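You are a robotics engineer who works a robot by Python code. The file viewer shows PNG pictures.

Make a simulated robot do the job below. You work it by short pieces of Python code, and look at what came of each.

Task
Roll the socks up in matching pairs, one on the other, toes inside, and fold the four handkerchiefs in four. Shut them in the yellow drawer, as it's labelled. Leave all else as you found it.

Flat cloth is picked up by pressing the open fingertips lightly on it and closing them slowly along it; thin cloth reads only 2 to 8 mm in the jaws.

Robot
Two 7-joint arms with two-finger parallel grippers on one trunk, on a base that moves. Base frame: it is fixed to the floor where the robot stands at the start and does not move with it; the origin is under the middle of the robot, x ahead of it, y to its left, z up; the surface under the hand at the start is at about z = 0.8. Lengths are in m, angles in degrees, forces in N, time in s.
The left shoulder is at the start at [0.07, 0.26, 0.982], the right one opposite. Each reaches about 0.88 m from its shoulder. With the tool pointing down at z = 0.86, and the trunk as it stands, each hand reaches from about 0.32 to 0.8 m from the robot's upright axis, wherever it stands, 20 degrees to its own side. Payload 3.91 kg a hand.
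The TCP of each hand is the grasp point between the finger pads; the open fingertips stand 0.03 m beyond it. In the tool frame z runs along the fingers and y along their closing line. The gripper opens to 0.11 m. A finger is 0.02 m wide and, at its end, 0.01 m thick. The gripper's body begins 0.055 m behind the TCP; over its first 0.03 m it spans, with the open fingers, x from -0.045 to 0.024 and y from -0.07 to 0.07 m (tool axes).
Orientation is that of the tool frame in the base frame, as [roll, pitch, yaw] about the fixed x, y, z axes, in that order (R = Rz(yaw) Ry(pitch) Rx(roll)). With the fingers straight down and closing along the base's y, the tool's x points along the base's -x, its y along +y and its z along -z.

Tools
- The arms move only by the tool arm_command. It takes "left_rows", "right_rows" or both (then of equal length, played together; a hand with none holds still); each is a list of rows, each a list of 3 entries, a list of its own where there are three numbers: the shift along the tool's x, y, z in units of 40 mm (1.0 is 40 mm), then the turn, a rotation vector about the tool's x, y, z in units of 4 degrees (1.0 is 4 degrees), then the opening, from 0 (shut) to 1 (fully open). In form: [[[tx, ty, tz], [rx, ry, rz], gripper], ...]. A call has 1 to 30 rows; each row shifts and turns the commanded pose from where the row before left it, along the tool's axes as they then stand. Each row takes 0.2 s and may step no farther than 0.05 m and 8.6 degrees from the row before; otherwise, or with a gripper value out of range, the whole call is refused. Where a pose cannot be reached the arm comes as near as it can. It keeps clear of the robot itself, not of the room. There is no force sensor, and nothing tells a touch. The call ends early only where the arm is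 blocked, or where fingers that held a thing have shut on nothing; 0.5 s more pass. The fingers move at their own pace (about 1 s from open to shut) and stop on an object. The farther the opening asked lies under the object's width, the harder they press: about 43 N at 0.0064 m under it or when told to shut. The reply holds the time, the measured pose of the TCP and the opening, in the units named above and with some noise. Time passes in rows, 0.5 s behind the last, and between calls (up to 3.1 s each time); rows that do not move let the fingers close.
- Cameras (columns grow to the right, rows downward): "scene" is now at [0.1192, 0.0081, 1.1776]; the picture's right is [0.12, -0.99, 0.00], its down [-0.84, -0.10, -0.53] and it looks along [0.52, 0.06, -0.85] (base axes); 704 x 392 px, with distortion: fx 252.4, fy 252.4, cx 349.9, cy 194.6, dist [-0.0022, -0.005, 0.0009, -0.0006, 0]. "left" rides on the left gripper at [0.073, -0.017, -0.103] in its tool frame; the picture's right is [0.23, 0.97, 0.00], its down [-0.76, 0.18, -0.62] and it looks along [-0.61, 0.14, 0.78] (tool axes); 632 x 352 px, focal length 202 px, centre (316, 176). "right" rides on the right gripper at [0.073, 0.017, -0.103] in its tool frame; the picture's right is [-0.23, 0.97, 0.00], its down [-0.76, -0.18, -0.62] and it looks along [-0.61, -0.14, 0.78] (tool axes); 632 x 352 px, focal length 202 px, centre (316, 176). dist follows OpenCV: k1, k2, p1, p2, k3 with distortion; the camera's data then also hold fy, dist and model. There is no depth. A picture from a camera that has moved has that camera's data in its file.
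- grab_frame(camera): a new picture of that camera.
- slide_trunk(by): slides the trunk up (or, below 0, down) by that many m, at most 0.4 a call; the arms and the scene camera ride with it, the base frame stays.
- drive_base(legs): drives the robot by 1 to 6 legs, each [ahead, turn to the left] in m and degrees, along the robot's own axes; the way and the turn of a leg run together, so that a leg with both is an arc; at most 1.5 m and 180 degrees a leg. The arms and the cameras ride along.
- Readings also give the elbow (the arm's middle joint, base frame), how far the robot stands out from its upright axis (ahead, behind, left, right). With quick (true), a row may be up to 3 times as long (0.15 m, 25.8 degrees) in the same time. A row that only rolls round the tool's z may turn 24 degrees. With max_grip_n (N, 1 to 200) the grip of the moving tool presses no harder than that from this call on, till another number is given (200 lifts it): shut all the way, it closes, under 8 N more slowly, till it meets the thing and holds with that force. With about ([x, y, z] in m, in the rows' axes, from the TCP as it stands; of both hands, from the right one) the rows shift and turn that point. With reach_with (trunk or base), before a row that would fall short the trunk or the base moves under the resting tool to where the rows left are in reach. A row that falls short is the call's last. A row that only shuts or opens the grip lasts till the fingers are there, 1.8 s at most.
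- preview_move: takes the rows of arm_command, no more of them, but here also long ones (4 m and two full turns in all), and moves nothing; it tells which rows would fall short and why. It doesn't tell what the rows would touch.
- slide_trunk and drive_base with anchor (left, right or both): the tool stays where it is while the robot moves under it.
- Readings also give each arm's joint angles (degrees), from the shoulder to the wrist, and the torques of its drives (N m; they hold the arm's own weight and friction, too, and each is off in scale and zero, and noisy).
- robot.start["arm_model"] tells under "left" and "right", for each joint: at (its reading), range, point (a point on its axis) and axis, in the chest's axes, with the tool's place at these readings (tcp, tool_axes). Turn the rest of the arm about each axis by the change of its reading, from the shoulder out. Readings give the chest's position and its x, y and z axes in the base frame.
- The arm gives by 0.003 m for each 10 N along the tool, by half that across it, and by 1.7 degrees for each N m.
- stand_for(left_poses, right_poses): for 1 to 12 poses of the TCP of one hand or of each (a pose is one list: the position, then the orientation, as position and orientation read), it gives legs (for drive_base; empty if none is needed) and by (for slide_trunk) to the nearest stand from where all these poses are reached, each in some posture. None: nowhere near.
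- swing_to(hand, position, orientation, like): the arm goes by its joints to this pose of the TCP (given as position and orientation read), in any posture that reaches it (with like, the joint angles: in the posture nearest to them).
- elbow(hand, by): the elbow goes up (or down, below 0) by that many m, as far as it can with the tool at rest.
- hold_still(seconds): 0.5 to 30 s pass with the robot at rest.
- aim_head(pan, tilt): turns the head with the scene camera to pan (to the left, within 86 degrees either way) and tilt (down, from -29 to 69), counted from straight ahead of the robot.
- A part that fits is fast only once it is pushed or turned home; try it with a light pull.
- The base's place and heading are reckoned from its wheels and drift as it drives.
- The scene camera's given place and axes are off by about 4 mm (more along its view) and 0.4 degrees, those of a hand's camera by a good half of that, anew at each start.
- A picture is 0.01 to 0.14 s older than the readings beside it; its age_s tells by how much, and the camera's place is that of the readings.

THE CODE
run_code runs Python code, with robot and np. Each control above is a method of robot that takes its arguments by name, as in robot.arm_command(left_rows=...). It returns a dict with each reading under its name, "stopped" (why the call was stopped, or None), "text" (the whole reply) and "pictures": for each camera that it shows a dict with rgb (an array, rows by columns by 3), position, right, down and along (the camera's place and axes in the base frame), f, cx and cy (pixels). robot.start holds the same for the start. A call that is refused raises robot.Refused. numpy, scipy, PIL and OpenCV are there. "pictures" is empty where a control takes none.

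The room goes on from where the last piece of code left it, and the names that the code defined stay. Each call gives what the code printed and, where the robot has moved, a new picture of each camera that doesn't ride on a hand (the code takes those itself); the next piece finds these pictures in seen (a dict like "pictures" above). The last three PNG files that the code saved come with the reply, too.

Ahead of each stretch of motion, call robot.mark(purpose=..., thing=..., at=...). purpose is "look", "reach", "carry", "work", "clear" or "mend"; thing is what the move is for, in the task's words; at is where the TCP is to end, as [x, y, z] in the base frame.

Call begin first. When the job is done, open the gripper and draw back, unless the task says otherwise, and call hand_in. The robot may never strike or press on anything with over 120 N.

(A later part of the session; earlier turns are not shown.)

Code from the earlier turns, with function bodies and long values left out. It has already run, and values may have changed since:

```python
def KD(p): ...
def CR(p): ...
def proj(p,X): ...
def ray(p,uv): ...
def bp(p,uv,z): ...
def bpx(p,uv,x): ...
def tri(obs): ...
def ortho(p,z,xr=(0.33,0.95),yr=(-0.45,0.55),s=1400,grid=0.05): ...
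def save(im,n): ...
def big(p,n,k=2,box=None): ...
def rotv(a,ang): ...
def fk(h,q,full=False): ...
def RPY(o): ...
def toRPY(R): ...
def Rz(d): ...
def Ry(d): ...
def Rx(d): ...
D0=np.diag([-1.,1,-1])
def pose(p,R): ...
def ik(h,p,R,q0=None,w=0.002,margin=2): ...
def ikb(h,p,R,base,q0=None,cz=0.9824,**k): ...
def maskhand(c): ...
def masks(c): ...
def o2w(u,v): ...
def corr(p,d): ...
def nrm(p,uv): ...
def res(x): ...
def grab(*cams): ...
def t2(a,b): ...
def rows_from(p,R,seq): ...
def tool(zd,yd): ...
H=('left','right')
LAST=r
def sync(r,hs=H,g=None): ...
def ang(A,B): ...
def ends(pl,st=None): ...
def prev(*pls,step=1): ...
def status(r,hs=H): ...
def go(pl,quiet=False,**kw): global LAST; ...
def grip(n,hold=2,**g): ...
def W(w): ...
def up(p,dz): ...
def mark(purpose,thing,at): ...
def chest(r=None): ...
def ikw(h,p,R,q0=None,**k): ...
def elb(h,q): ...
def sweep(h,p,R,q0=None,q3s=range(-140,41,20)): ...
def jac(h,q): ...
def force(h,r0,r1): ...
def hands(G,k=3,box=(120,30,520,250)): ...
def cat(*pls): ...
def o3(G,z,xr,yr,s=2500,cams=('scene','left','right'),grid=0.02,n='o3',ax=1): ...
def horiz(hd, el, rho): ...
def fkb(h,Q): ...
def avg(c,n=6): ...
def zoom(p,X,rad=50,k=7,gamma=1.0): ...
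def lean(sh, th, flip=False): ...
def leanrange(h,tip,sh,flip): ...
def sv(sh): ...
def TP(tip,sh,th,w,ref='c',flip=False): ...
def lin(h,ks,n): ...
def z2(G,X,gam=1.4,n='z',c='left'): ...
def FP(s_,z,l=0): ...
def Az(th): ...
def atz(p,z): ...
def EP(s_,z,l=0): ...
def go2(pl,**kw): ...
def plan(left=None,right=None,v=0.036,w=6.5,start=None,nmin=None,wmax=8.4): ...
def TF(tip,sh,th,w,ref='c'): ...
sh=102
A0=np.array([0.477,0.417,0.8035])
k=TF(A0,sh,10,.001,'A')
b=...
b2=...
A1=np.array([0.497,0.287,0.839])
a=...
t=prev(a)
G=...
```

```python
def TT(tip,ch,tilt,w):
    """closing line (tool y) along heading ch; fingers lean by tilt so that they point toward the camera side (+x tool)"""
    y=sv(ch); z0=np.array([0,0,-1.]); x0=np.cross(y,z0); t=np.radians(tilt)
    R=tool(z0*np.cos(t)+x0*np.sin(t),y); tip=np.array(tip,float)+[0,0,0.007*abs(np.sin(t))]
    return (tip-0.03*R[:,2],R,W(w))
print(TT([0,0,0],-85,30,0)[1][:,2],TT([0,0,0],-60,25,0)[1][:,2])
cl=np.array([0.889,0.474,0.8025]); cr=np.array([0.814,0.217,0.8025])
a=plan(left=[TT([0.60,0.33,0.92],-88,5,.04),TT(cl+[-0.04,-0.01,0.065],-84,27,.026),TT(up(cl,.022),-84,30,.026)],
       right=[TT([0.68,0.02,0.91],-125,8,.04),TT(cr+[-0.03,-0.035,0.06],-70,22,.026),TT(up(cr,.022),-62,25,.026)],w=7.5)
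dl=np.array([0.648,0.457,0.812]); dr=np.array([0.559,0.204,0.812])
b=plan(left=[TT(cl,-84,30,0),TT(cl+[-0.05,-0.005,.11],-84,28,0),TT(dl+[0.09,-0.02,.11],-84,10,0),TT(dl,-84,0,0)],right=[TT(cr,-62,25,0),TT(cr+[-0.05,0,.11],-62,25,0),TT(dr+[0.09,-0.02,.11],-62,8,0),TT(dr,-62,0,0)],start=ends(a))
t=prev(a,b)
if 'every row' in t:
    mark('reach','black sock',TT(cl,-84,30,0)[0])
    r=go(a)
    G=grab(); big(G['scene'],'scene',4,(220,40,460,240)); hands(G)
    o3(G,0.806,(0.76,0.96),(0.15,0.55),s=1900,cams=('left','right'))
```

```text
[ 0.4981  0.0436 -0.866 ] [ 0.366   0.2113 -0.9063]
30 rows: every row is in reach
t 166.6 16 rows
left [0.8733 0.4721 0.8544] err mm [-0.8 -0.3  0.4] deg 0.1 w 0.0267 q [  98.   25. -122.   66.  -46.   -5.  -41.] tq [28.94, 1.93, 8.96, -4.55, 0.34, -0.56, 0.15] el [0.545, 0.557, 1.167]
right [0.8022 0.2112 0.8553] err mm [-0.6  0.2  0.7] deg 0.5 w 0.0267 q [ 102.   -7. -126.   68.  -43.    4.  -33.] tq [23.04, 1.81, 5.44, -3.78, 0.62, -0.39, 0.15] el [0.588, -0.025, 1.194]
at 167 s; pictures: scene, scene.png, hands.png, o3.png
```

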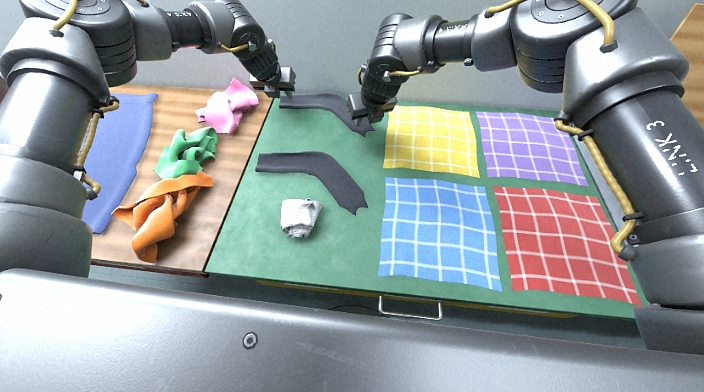

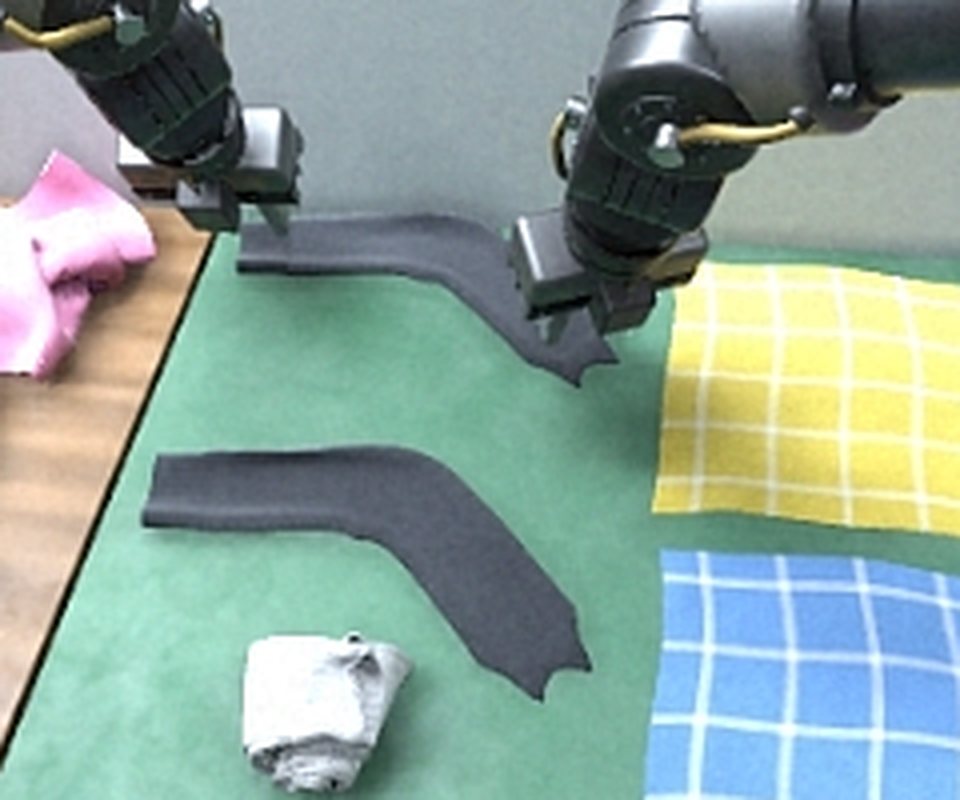

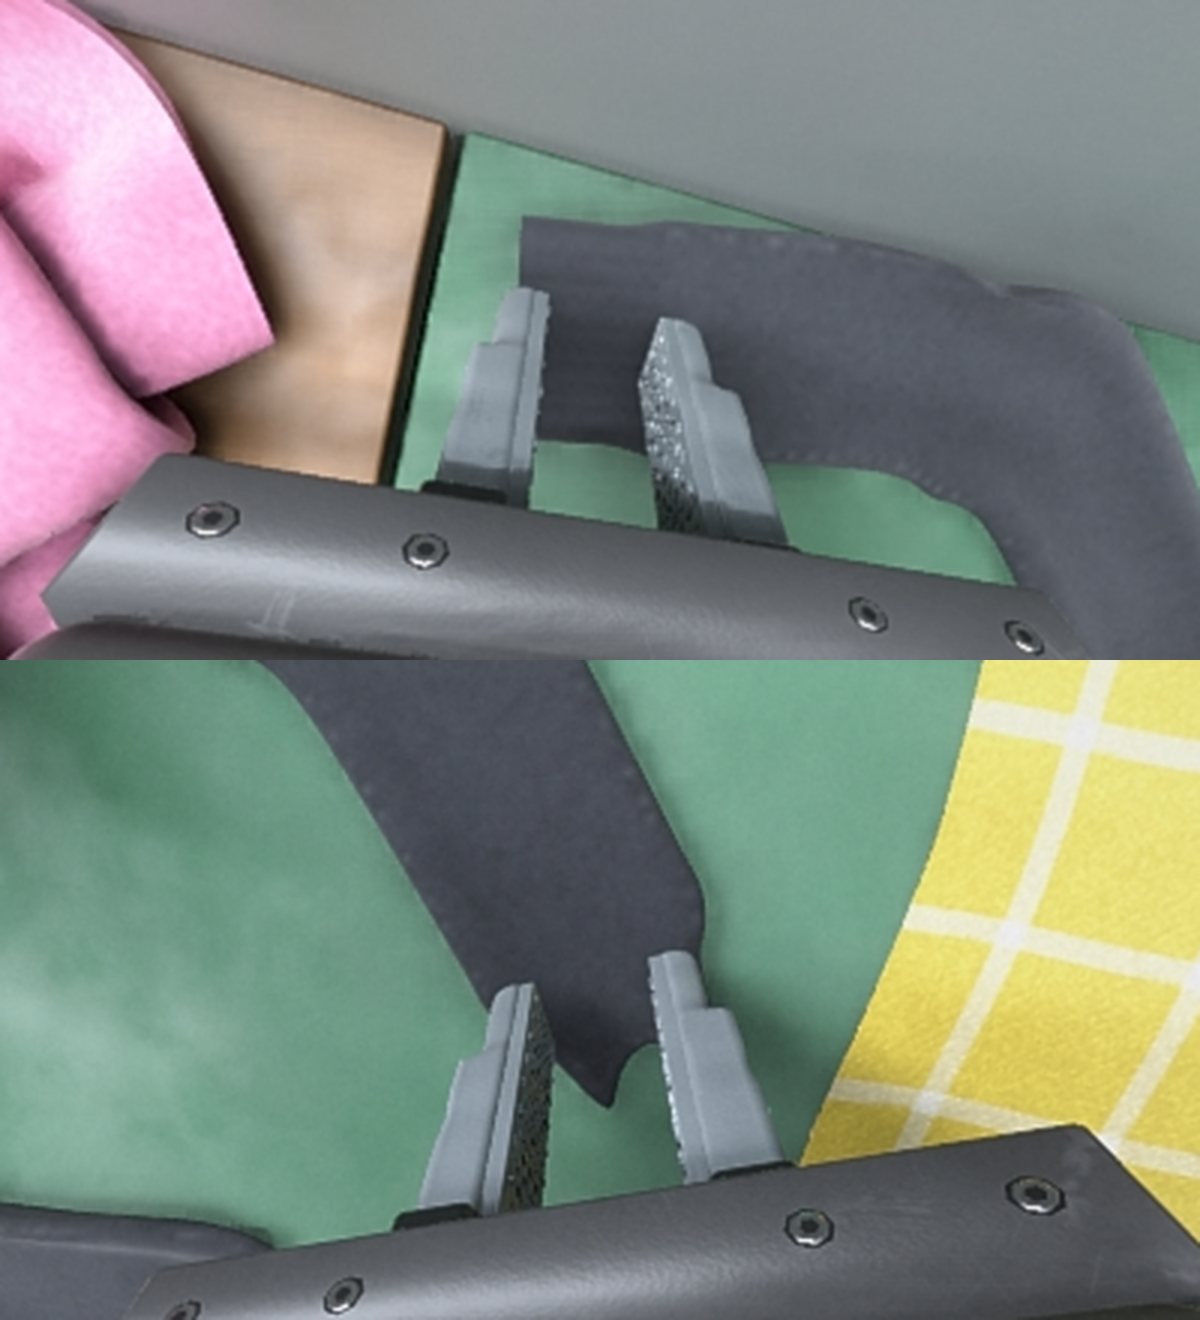

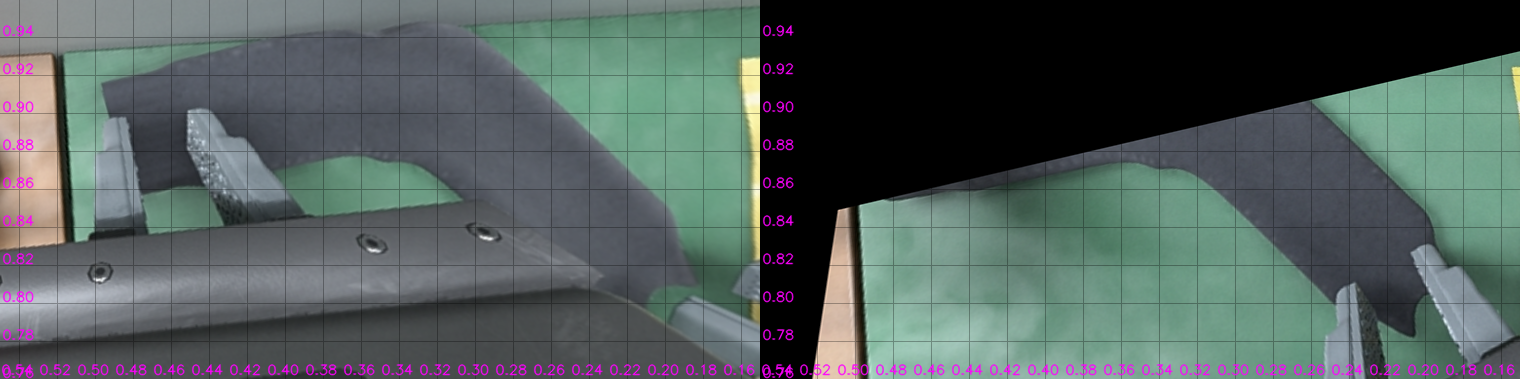

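```python
cl=np.array([0.891,0.467,0.802]); cr=np.array([0.820,0.221,0.802])
r0=LAST
r=go(plan(left=[TT(cl,-84,30,.026)],right=[TT(cr,-62,25,.026)],nmin=4))
for h in H: print(force(h,r0,r))
mark('carry','black sock',[0.648,0.45,0.842])
r=go(grip(6,2,left=0,right=0))
a=plan(left=[TT(cl+[-0.012,-0.004,.03],-84,30,0)],right=[TT(cr+[-0.01,0.002,.03],-62,25,0)],v=0.02)
r=go(a)
G=grab(); hands(G)
```

```text
t 168.2 4 rows
left [0.8762 0.4652 0.8331] err mm [ 0.1 -0.2  1.6] deg 0.2 w 0.0257 q [  96.   23. -122.   64.  -45.   -6.  -41.] tq [26.63, 1.19, 7.78, -4.39, 0.23, -0.13, 0.12] el [0.55, 0.549, 1.152]
right [0.8081 0.2153 0.8334] err mm [-0.7  0.3  1.3] deg 0.5 w 0.0257 q [  98.   -8. -125.   64.  -44.    3.  -37.] tq [22.12, 1.67, 5.11, -3.25, 0.35, -0.26, 0.04] el [0.591, -0.02, 1.168]
[-1.9547  0.4602  4.5049]
[1.0053 0.4958 1.0394]
t 171.4 8 rows
left [0.876  0.4649 0.8332] err mm [-0.1 -0.5  1.7] deg 0.2 w 0.0023 q [  96.   23. -122.   64.  -45.   -6.  -41.] tq [27.01, 2.04, 7.73, -4.33, 0.19, -0.21, 0.12] el [0.55, 0.549, 1.152]
right [0.8076 0.2154 0.8334] err mm [-1.2  0.4  1.3] deg 0.5 w 0.0026 q [  98.   -8. -125.   64.  -44.    2.  -37.] tq [22.01, 1.18, 4.96, -3.11, 0.28, -0.12, 0.04] el [0.591, -0.021, 1.168]
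t 172.7 4 rows
left [0.8641 0.4617 0.8622] err mm [0.  0.3 0.7] deg 0.2 w 0.0023 q [  99.   25. -121.   70.  -48.   -7.  -39.] tq [27.82, 0.79, 8.69, -4.52, 0.27, -0.38, 0.11] el [0.543, 0.561, 1.174]
right [0.7979 0.2174 0.8629] err mm [-0.9  0.4  0.8] deg 0.4 w 0.0023 q [ 102.   -6. -122.   68.  -46.    2.  -35.] tq [23.23, 1.74, 5.76, -3.5, 0.52, -0.29, 0.05] el [0.589, -0.027, 1.192]
at 173 s; pictures: scene, hands.png
```

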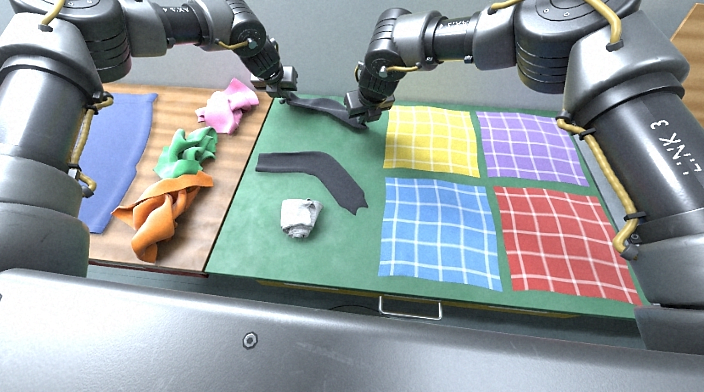

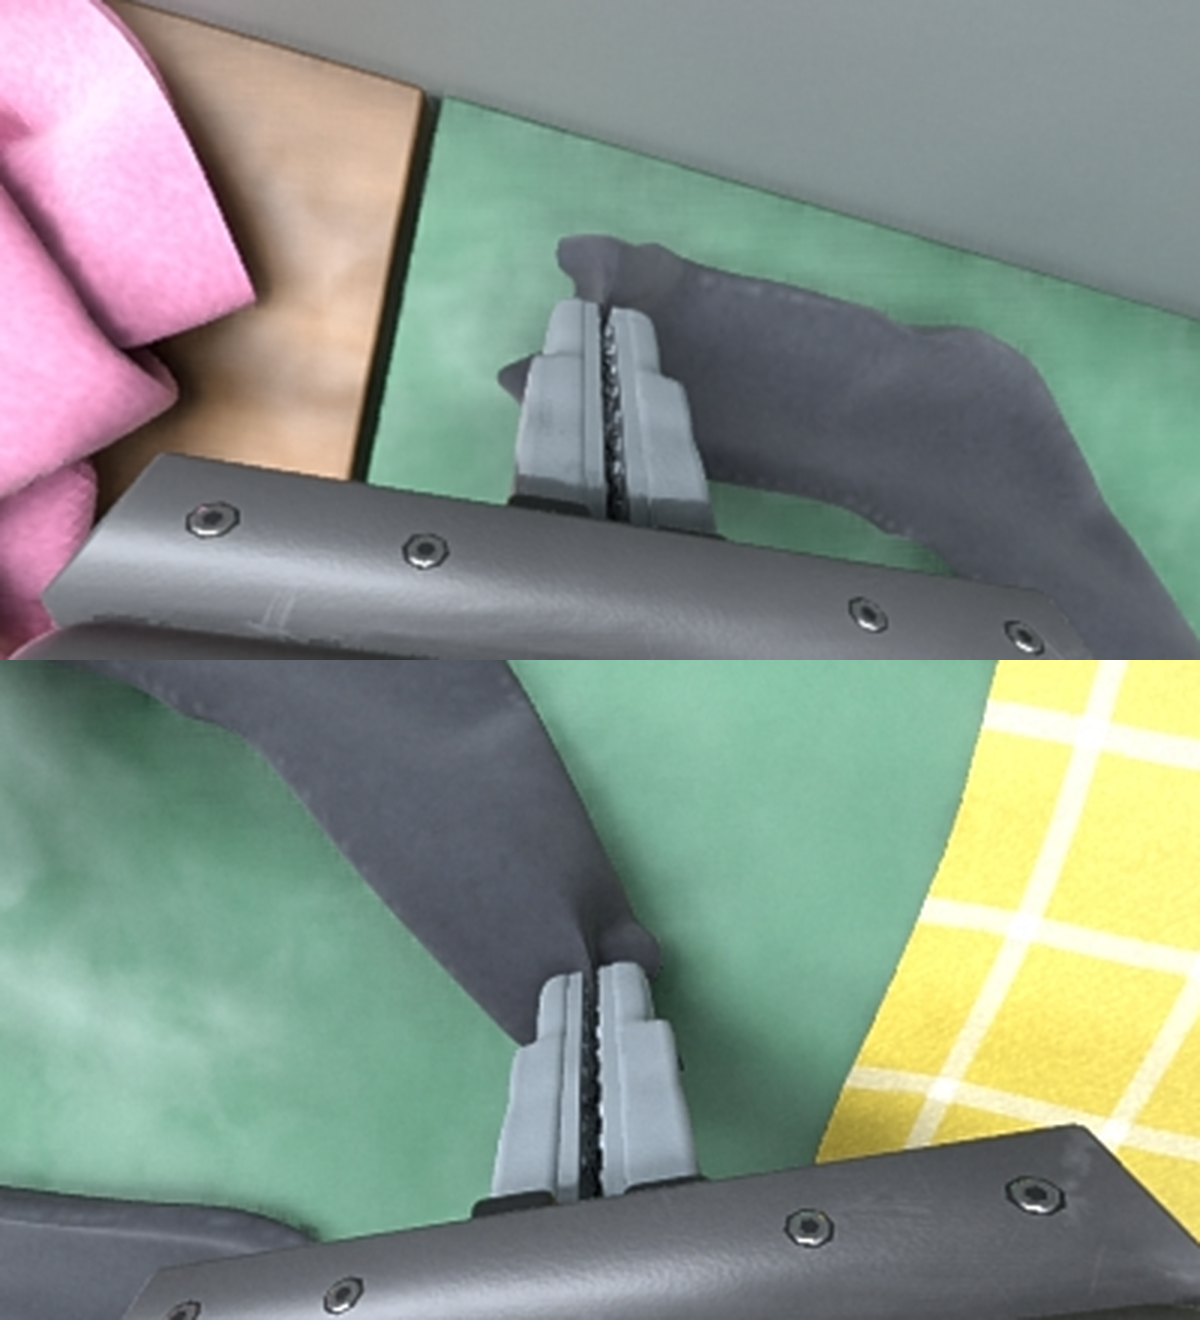

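```python
dl=np.array([0.651,0.442,0.812]); dr=np.array([0.564,0.207,0.812]); u=sv(-20)
ks=[(0.17,0.105,0.0),(0.085,0.10,0),(0.05,0.072,0),(0.018,0.04,0),(0.003,0.018,0)]
a=plan(left=[TT(dl+sv(0 if i==0 else -12)*d+[0,0.008*(i==0),z],-84,28,0) for i,(d,z,_) in enumerate(ks)],right=[TT(dr+sv(0 if i==0 else -12)*d+[0,0.008*(i==0),z],-62,23,0) for i,(d,z,_) in enumerate(ks)],v=0.022)
t=prev(a)
if 'every row' in t:
    r=go(a)
    G=grab(); big(G['scene'],'scene',5,(220,100,420,250)); o3(G,0.812,(0.50,0.76),(0.13,0.52),s=1900,cams=('left','right'))
```

```text
17 rows: every row is in reach
t 176.5 17 rows
left [0.6399 0.4401 0.8599] err mm [-0.   0.2  0.1] deg 0.3 w 0.0023 q [ 106.   39. -122.  126.  -64.  -30.   -4.] tq [20.83, 0.87, 9.13, -2.78, -0.1, -0.48, 0.11] el [0.491, 0.638, 1.203]
right [0.5556 0.2009 0.8604] err mm [-1.  0.  0.] deg 0.1 w 0.0023 q [ 108.   -9. -115.  119.  -61.  -20.   11.] tq [17.55, 2.97, 6.0, -1.4, 0.03, -0.4, 0.02] el [0.574, -0.009, 1.237]
at 177 s; pictures: scene, scene.png, o3.png
```

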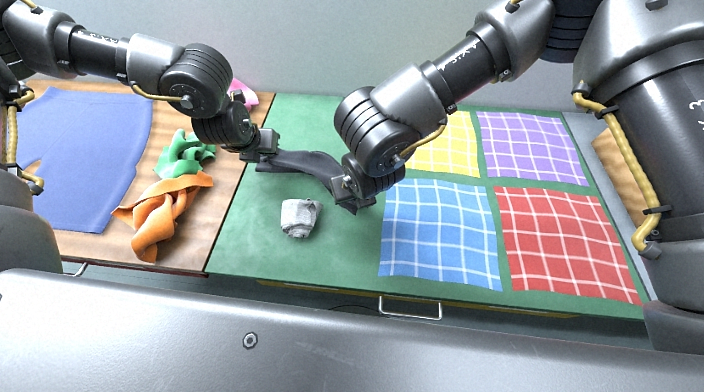

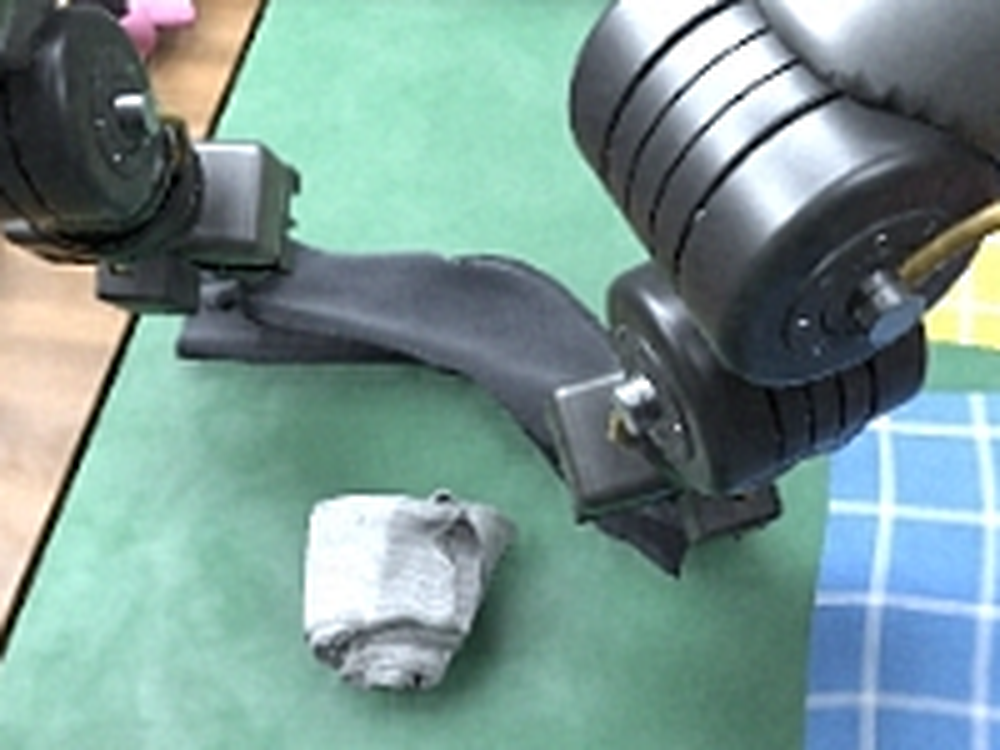

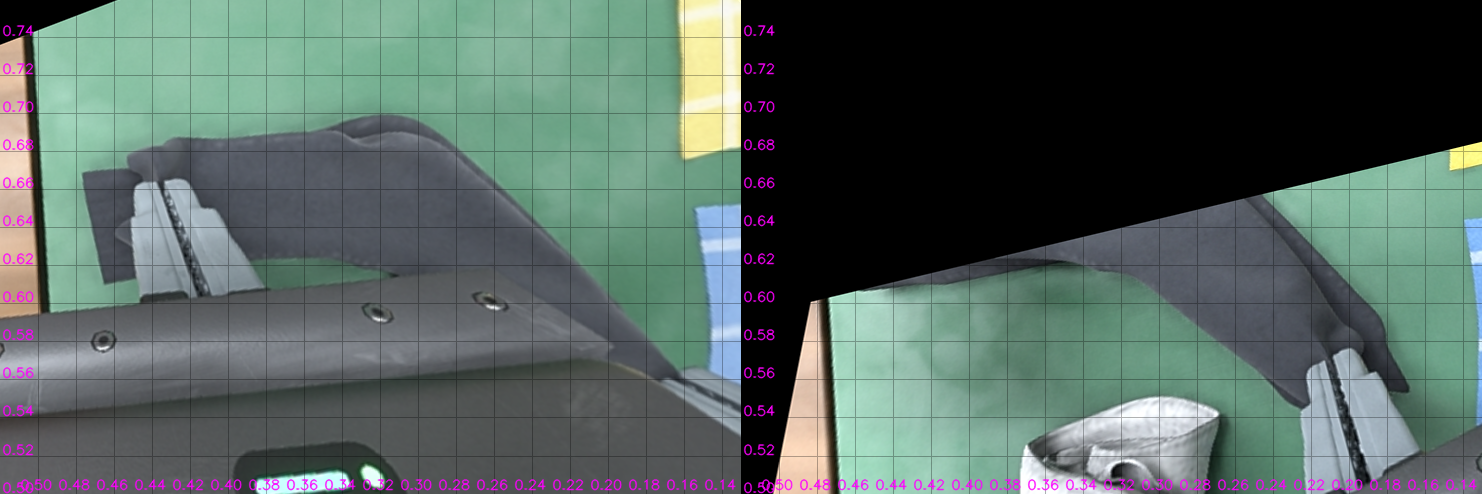

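```python
dl=np.array([0.65,0.443,0.808]); dr=np.array([0.565,0.204,0.809])
a=plan(left=[TT(dl,-84,28,0)],right=[TT(dr,-62,23,0)],nmin=3)
b=plan(left=[TT(dl+[-0.001,0.013,0],-84,28,.028)],right=[TT(dr,-62,23,.028)],start=ends(a),nmin=3)
park=(np.array([0.60,-0.10,0.94]),Rz(180)@D0,W(.04))
O=np.array([0.542,0.184,0])
c_=plan(left=[TT(dl+[-0.005,0.013,0.04],-84,24,.028),TF([0.61,0.33,0.89],80,0,.035),TF(FP(0.02,0.85),52,-4,.036)],
        right=[TT(dr+[-0.003,-0.004,0.045],-62,20,.028),TT([0.58,0.04,0.89],-78,8,.035),park],start=ends(b),w=7.5)
t=prev(a,b,c_)
if 'every row' in t:
    r=go(cat(a,b))
    mark('reach','black socks',c_['left'][-1][0])
    r=go(c_)
    G=grab(); z2(G,FP(0.04,0.81),0.7); o3(G,0.81,(0.50,0.76),(0.13,0.52),s=1900,cams=('left','scene'))
```

```text
18 rows: every row is in reach
t 178.3 6 rows
left [0.6357 0.4547 0.8378] err mm [0.7 0.2 0. ] deg 0.1 w 0.0277 q [ 102.   42. -122.  125.  -61.  -33.   -9.] tq [20.43, 0.22, 9.26, -2.44, -0.14, -0.63, 0.14] el [0.484, 0.652, 1.183]
right [0.5541 0.1989 0.84  ] err mm [-0.6  0.4  0.6] deg 0.2 w 0.0281 q [ 106.  -10. -117.  119.  -61.  -22.   10.] tq [17.0, 2.13, 5.51, -0.92, -0.11, -0.42, 0.08] el [0.578, -0.006, 1.219]
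t 181.3 12 rows
left [0.5538 0.1983 0.8795] err mm [ 0.2  0.6 -0.4] deg 0.2 w 0.035 q [ 109.    0. -111.  115.  -67.    7.  -18.] tq [21.22, 4.74, 9.11, -2.97, -0.22, 0.05, 0.15] el [0.561, 0.396, 1.245]
right [ 0.5992 -0.1     0.939 ] err mm [-0.8  0.  -1. ] deg 0.2 w 0.0389 q [ 121.   38. -121.  124.  -67.   14.   -4.] tq [17.33, -2.8, 6.24, -2.09, 0.11, -0.09, 0.0] el [0.513, -0.309, 1.284]
box (196, 15, 396, 215) k 4
box (299, 147, 399, 247) k 8
at 181 s; pictures: scene, z.png, o3.png
```

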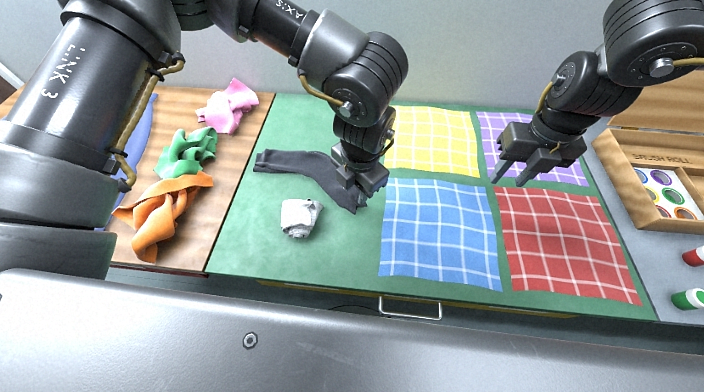

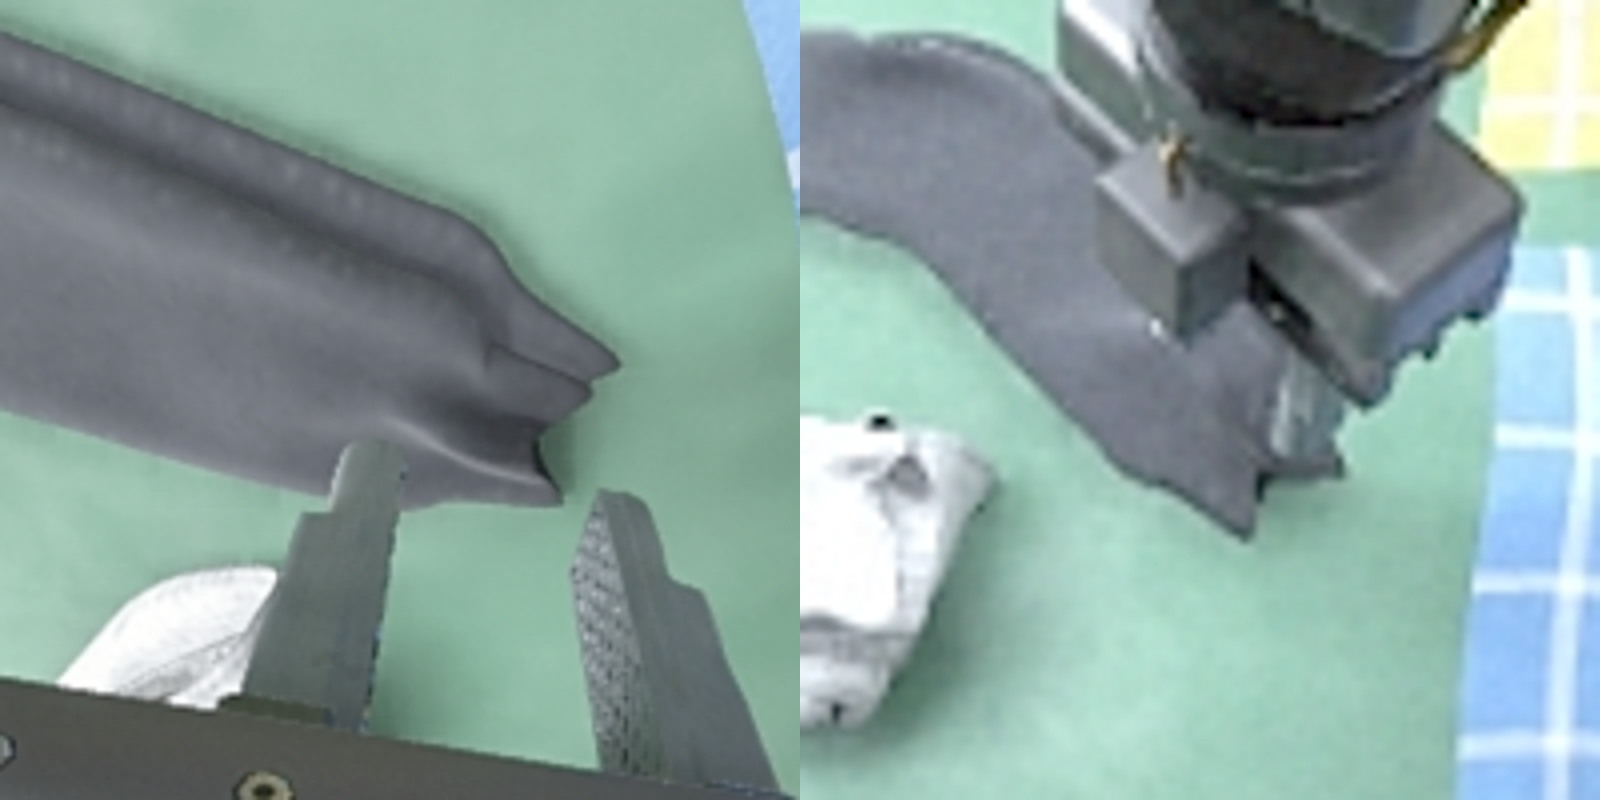

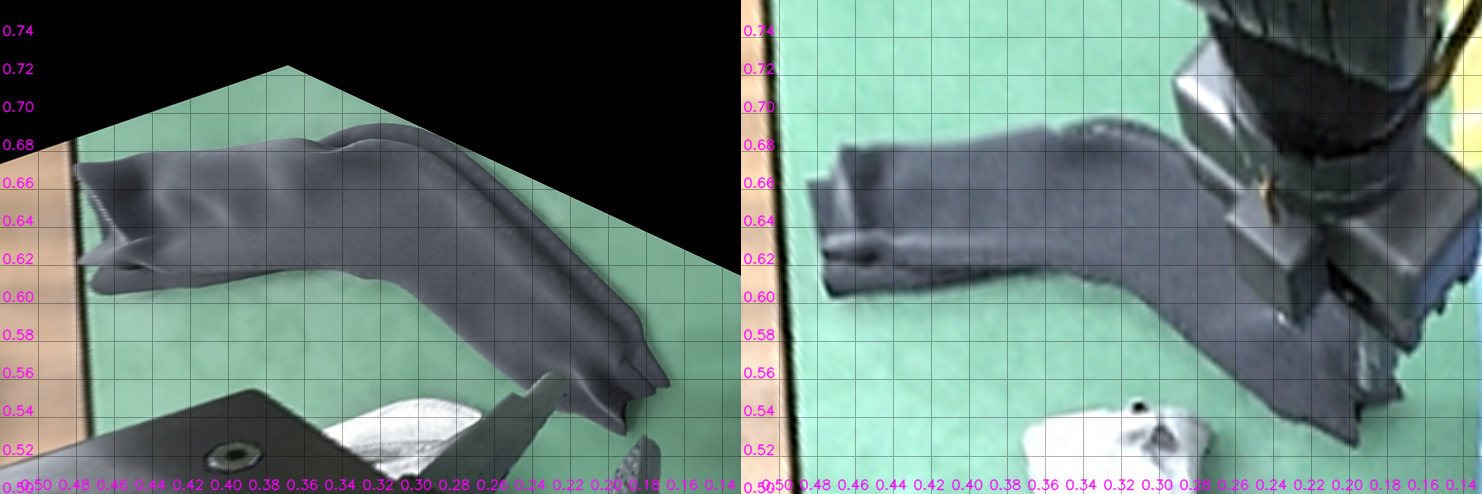

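```python
O=np.array([0.5435,0.1815,0]); SH=51
Bp=FP(0.025,0.804,0.001)
a=plan(left=[TF(up(Bp,.018),SH,-5,.032,'B'),TF(Bp,SH,-5,.032,'B')],v=0.012)
b=lin('left',[TF(Bp,SH,-9,.012,'B'),TF(Bp,SH,-12,0,'B'),TF(Bp,SH,-12,0,'B')],[4,3,1])
mark('work','black socks',a['left'][-1][0])
r=go(a)
b=lin('left',[TF(Bp,SH,-9,.012,'B'),TF(Bp,SH,-12,0,'B'),TF(Bp,SH,-12,0,'B')],[4,3,1])
c_=plan(left=[TF(FP(0.032,0.828,0.001),SH,3,0),TF(FP(0.052,0.838,0.001),SH,24,0)],start=ends(b),v=0.012)
r=go(cat(b,c_))
G=grab('left','scene'); z2(G,FP(0.05,0.82),0.7)
```

```text
t 182.9 6 rows
left [0.5476 0.1874 0.833 ] err mm [0.5 0.5 0.5] deg 0.1 w 0.032 q [ 103.   -3. -115.  112.  -66.    2.  -18.] tq [21.49, 3.59, 8.9, -2.85, -0.26, -0.07, 0.17] el [0.569, 0.374, 1.208]
t 186.4 16 rows
left [0.5844 0.2322 0.8655] err mm [0.6 0.7 0.1] deg 0.4 w 0.002 q [ 100.   20. -111.  105.  -54.   22.  -44.] tq [23.43, 1.86, 10.82, -3.05, 0.34, 0.6, 0.08] el [0.555, 0.524, 1.187]
box (208, 29, 408, 229) k 4
box (298, 141, 398, 241) k 8
at 186 s; pictures: scene, z.png
```

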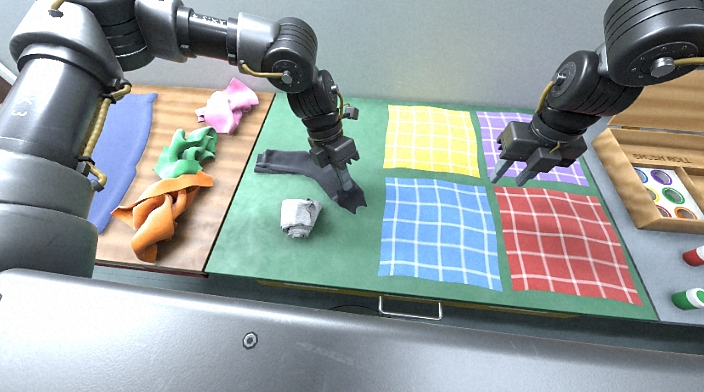

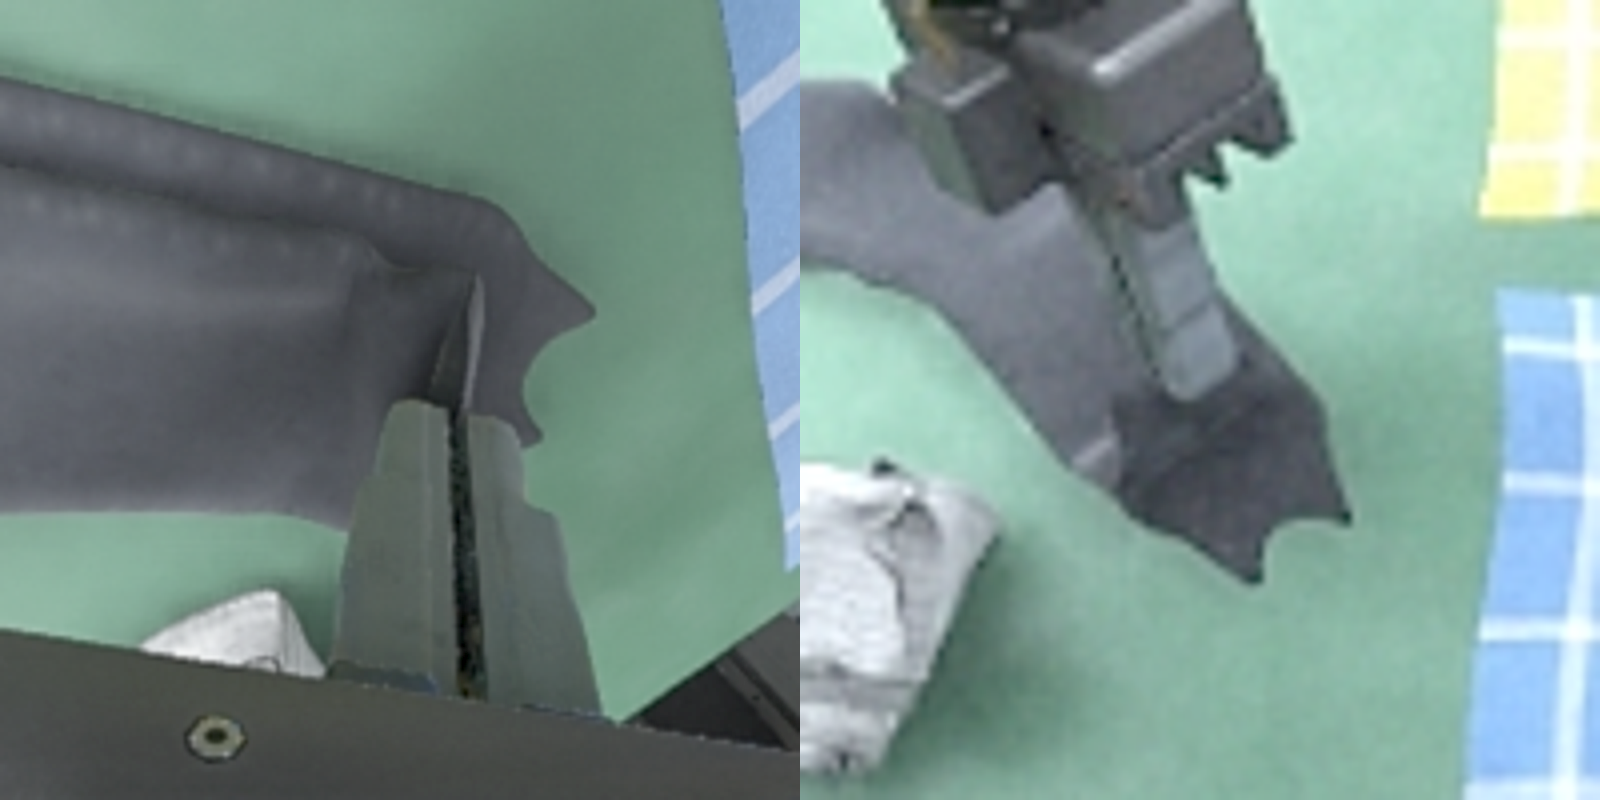

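```python
k=FP(0.086,0.819,0.001)
a=plan(left=[TF(FP(0.074,0.831,0.001),SH,40,0),TF(k,SH,46,0,'B')],v=0.012)
r=go(a,True)
a=lin('left',[TF(k,SH,46,.016,'B'),TF(k+sv(SH)*0.026+[0,0,.004],SH,44,.022,'B'),TF(k+sv(SH)*0.03+[0,0,.03],SH,30,.03,'B')],[2,3,3])
b=plan(left=[TF(FP(0.06,0.862,0),SH,5,.034,'B'),TF(FP(0.032,0.84,0),SH,-3,.034,'B')],start=ends(a),v=0.02)
r=go(cat(a,b))
G=grab('left','scene'); z2(G,FP(0.05,0.81),0.7); o3(G,0.81,(0.50,0.68),(0.14,0.34),s=3700,cams=('left','scene'))
```

```text
t 191.9 16 rows
left [0.553  0.1918 0.8695] err mm [0.6 0.2 0.4] deg 0.3 w 0.0327 q [ 108.   -1. -113.  114.  -65.    7.  -19.] tq [20.91, 4.88, 8.54, -3.3, -0.22, -0.08, 0.16] el [0.563, 0.392, 1.239]
box (176, 16, 376, 216) k 4
box (298, 144, 398, 244) k 8
at 192 s; pictures: scene, z.png, o3.png
```

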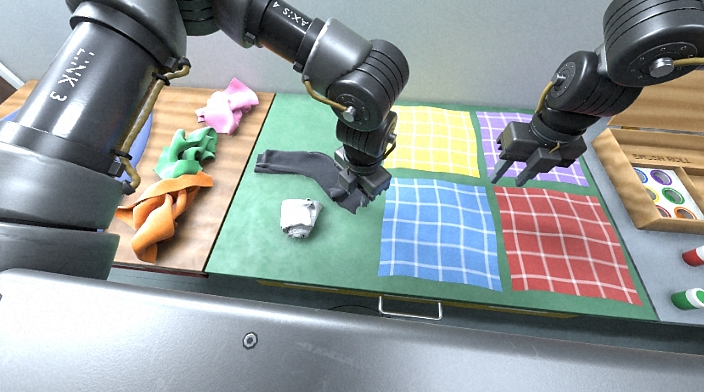

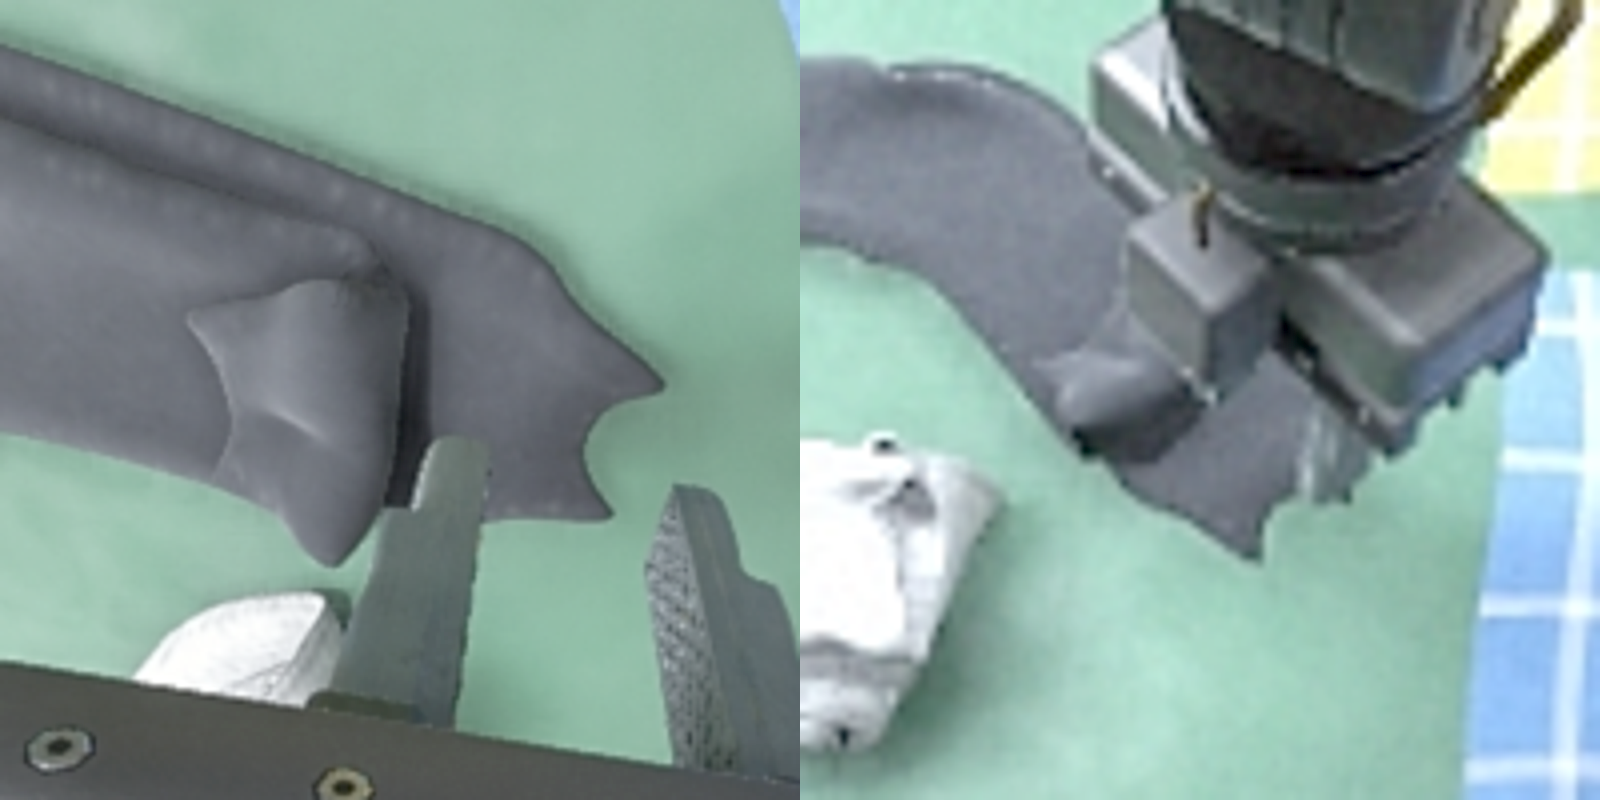

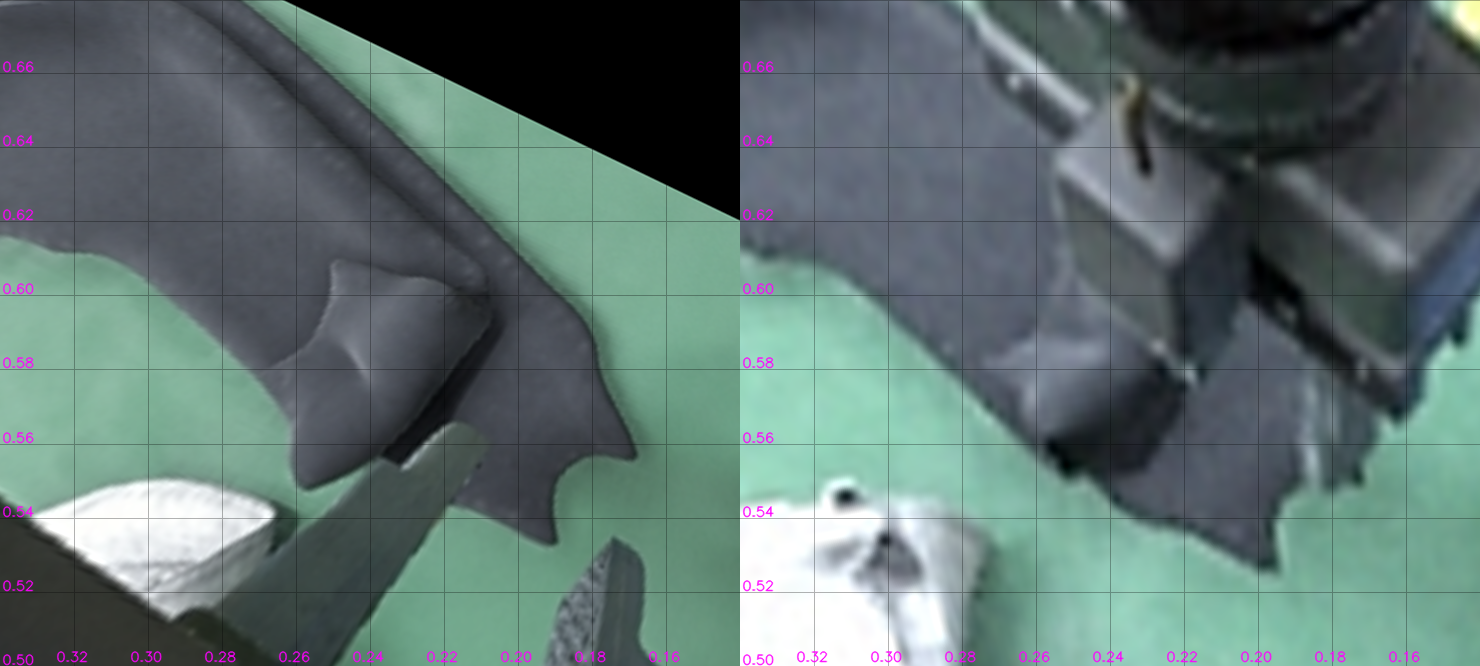

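```python
Bp=FP(0.029,0.801,0.0)
r0=LAST
r=go(plan(left=[TF(up(Bp,.015),SH,-2,.032,'B'),TF(Bp,SH,-2,.032,'B')],v=0.012)); print(force('left',r0,r))
b=lin('left',[TF(Bp,SH,-3,.012,'B'),TF(Bp,SH,-4,0,'B'),TF(Bp,SH,-4,0,'B')],[4,3,1])
c_=plan(left=[TF(FP(0.034,0.826,0.001),SH,8,0),TF(FP(0.058,0.842,0.002),SH,28,0)],start=ends(b),v=0.012)
r=go(cat(b,c_))
G=grab('left','scene'); z2(G,FP(0.06,0.82),0.7)
```

```text
t 193.2 5 rows
left [0.5518 0.1903 0.8316] err mm [ 0.4 -0.2  1.2] deg 0.4 w 0.0327 q [ 103.   -1. -115.  112.  -64.    2.  -21.] tq [21.09, 3.29, 8.51, -2.77, -0.19, -0.16, 0.13] el [0.571, 0.388, 1.207]
[ 1.5436  0.9233 -0.4592]
t 196.9 15 rows
left [0.5891 0.2385 0.8687] err mm [1.  0.3 0.2] deg 0.2 w 0.0023 q [ 100.   22. -112.  103.  -51.   26.  -46.] tq [24.0, 1.94, 10.77, -2.86, 0.28, 0.55, 0.1] el [0.551, 0.537, 1.184]
box (199, 26, 399, 226) k 4
box (295, 138, 395, 238) k 8
at 197 s; pictures: scene, z.png
```

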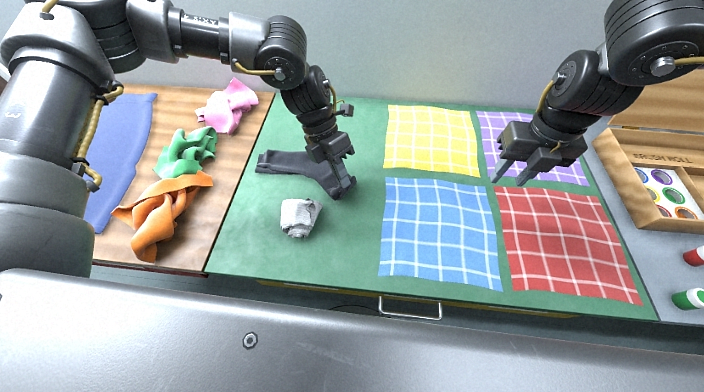

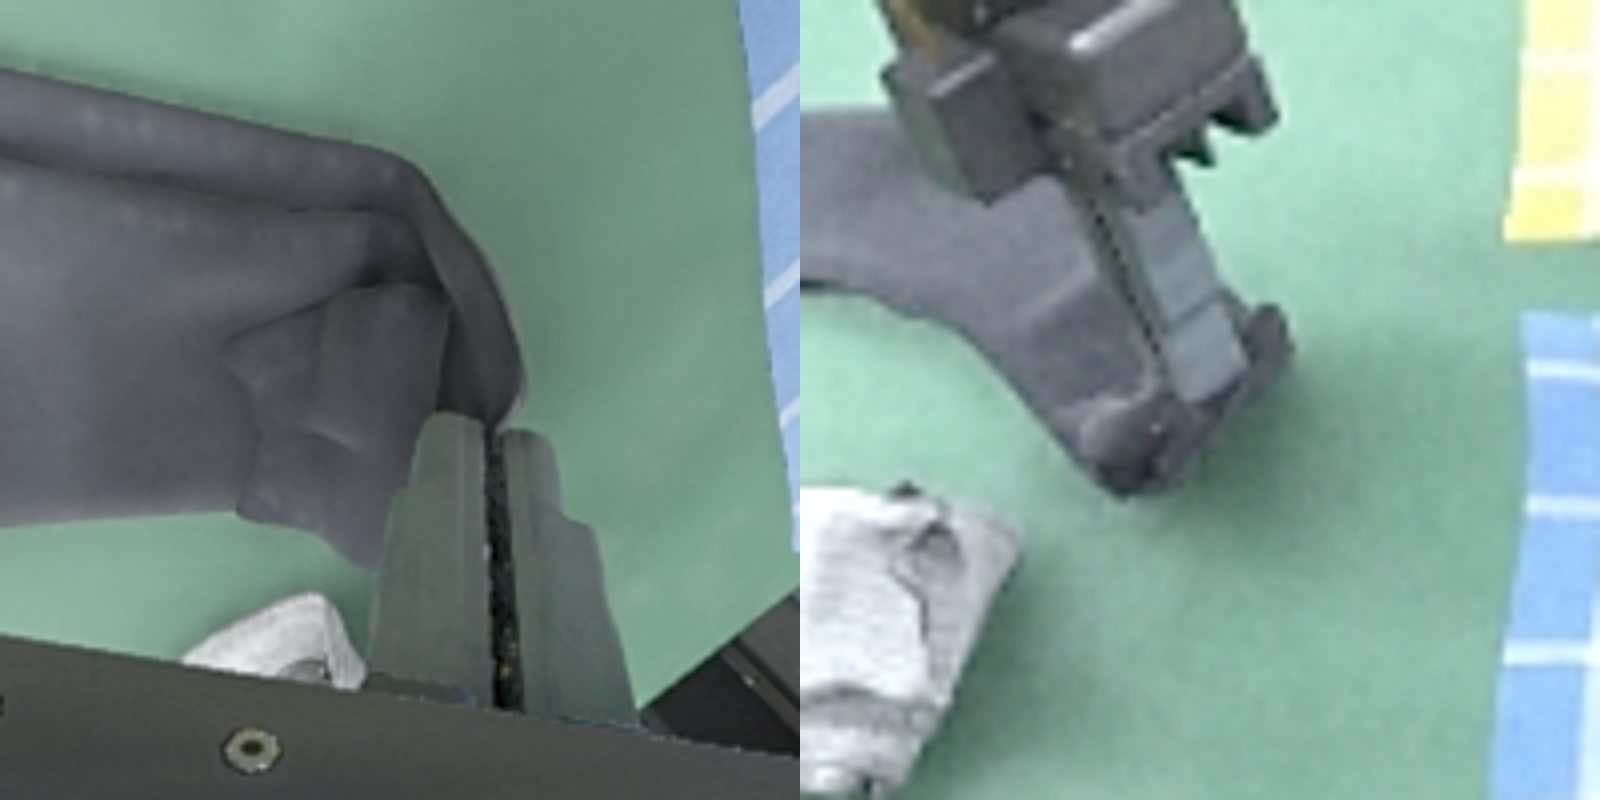

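```python
k=FP(0.094,0.821,0.002)
a=plan(left=[TF(FP(0.08,0.836,0.002),SH,40,0),TF(k,SH,46,0,'B')],v=0.012)
r=go(a,True)
a=lin('left',[TF(k,SH,46,.016,'B'),TF(k+sv(SH)*0.026+[0,0,.001],SH,44,.022,'B'),TF(k+sv(SH)*0.032+[0,0,.03],SH,30,.035,'B')],[2,3,3])
b=plan(left=[TF(FP(0.05,0.85,0),SH,-5,.045,'A')],start=ends(a),v=0.02)
r=go(cat(a,b))
G=grab('left','scene'); z2(G,FP(0.075,0.81),0.7); o3(G,0.815,(0.52,0.70),(0.14,0.34),s=3700,cams=('left','scene'))
```

```text
t 201.8 15 rows
left [0.5886 0.2351 0.8823] err mm [ 0.5 -0.1  0.5] deg 0.0 w 0.0432 q [ 111.    5. -116.  112.  -65.    8.  -27.] tq [21.79, 3.82, 8.83, -4.16, -0.28, 0.14, 0.12] el [0.557, 0.428, 1.254]
box (215, 20, 415, 220) k 4
box (291, 137, 391, 237) k 8
at 202 s; pictures: scene, z.png, o3.png
```

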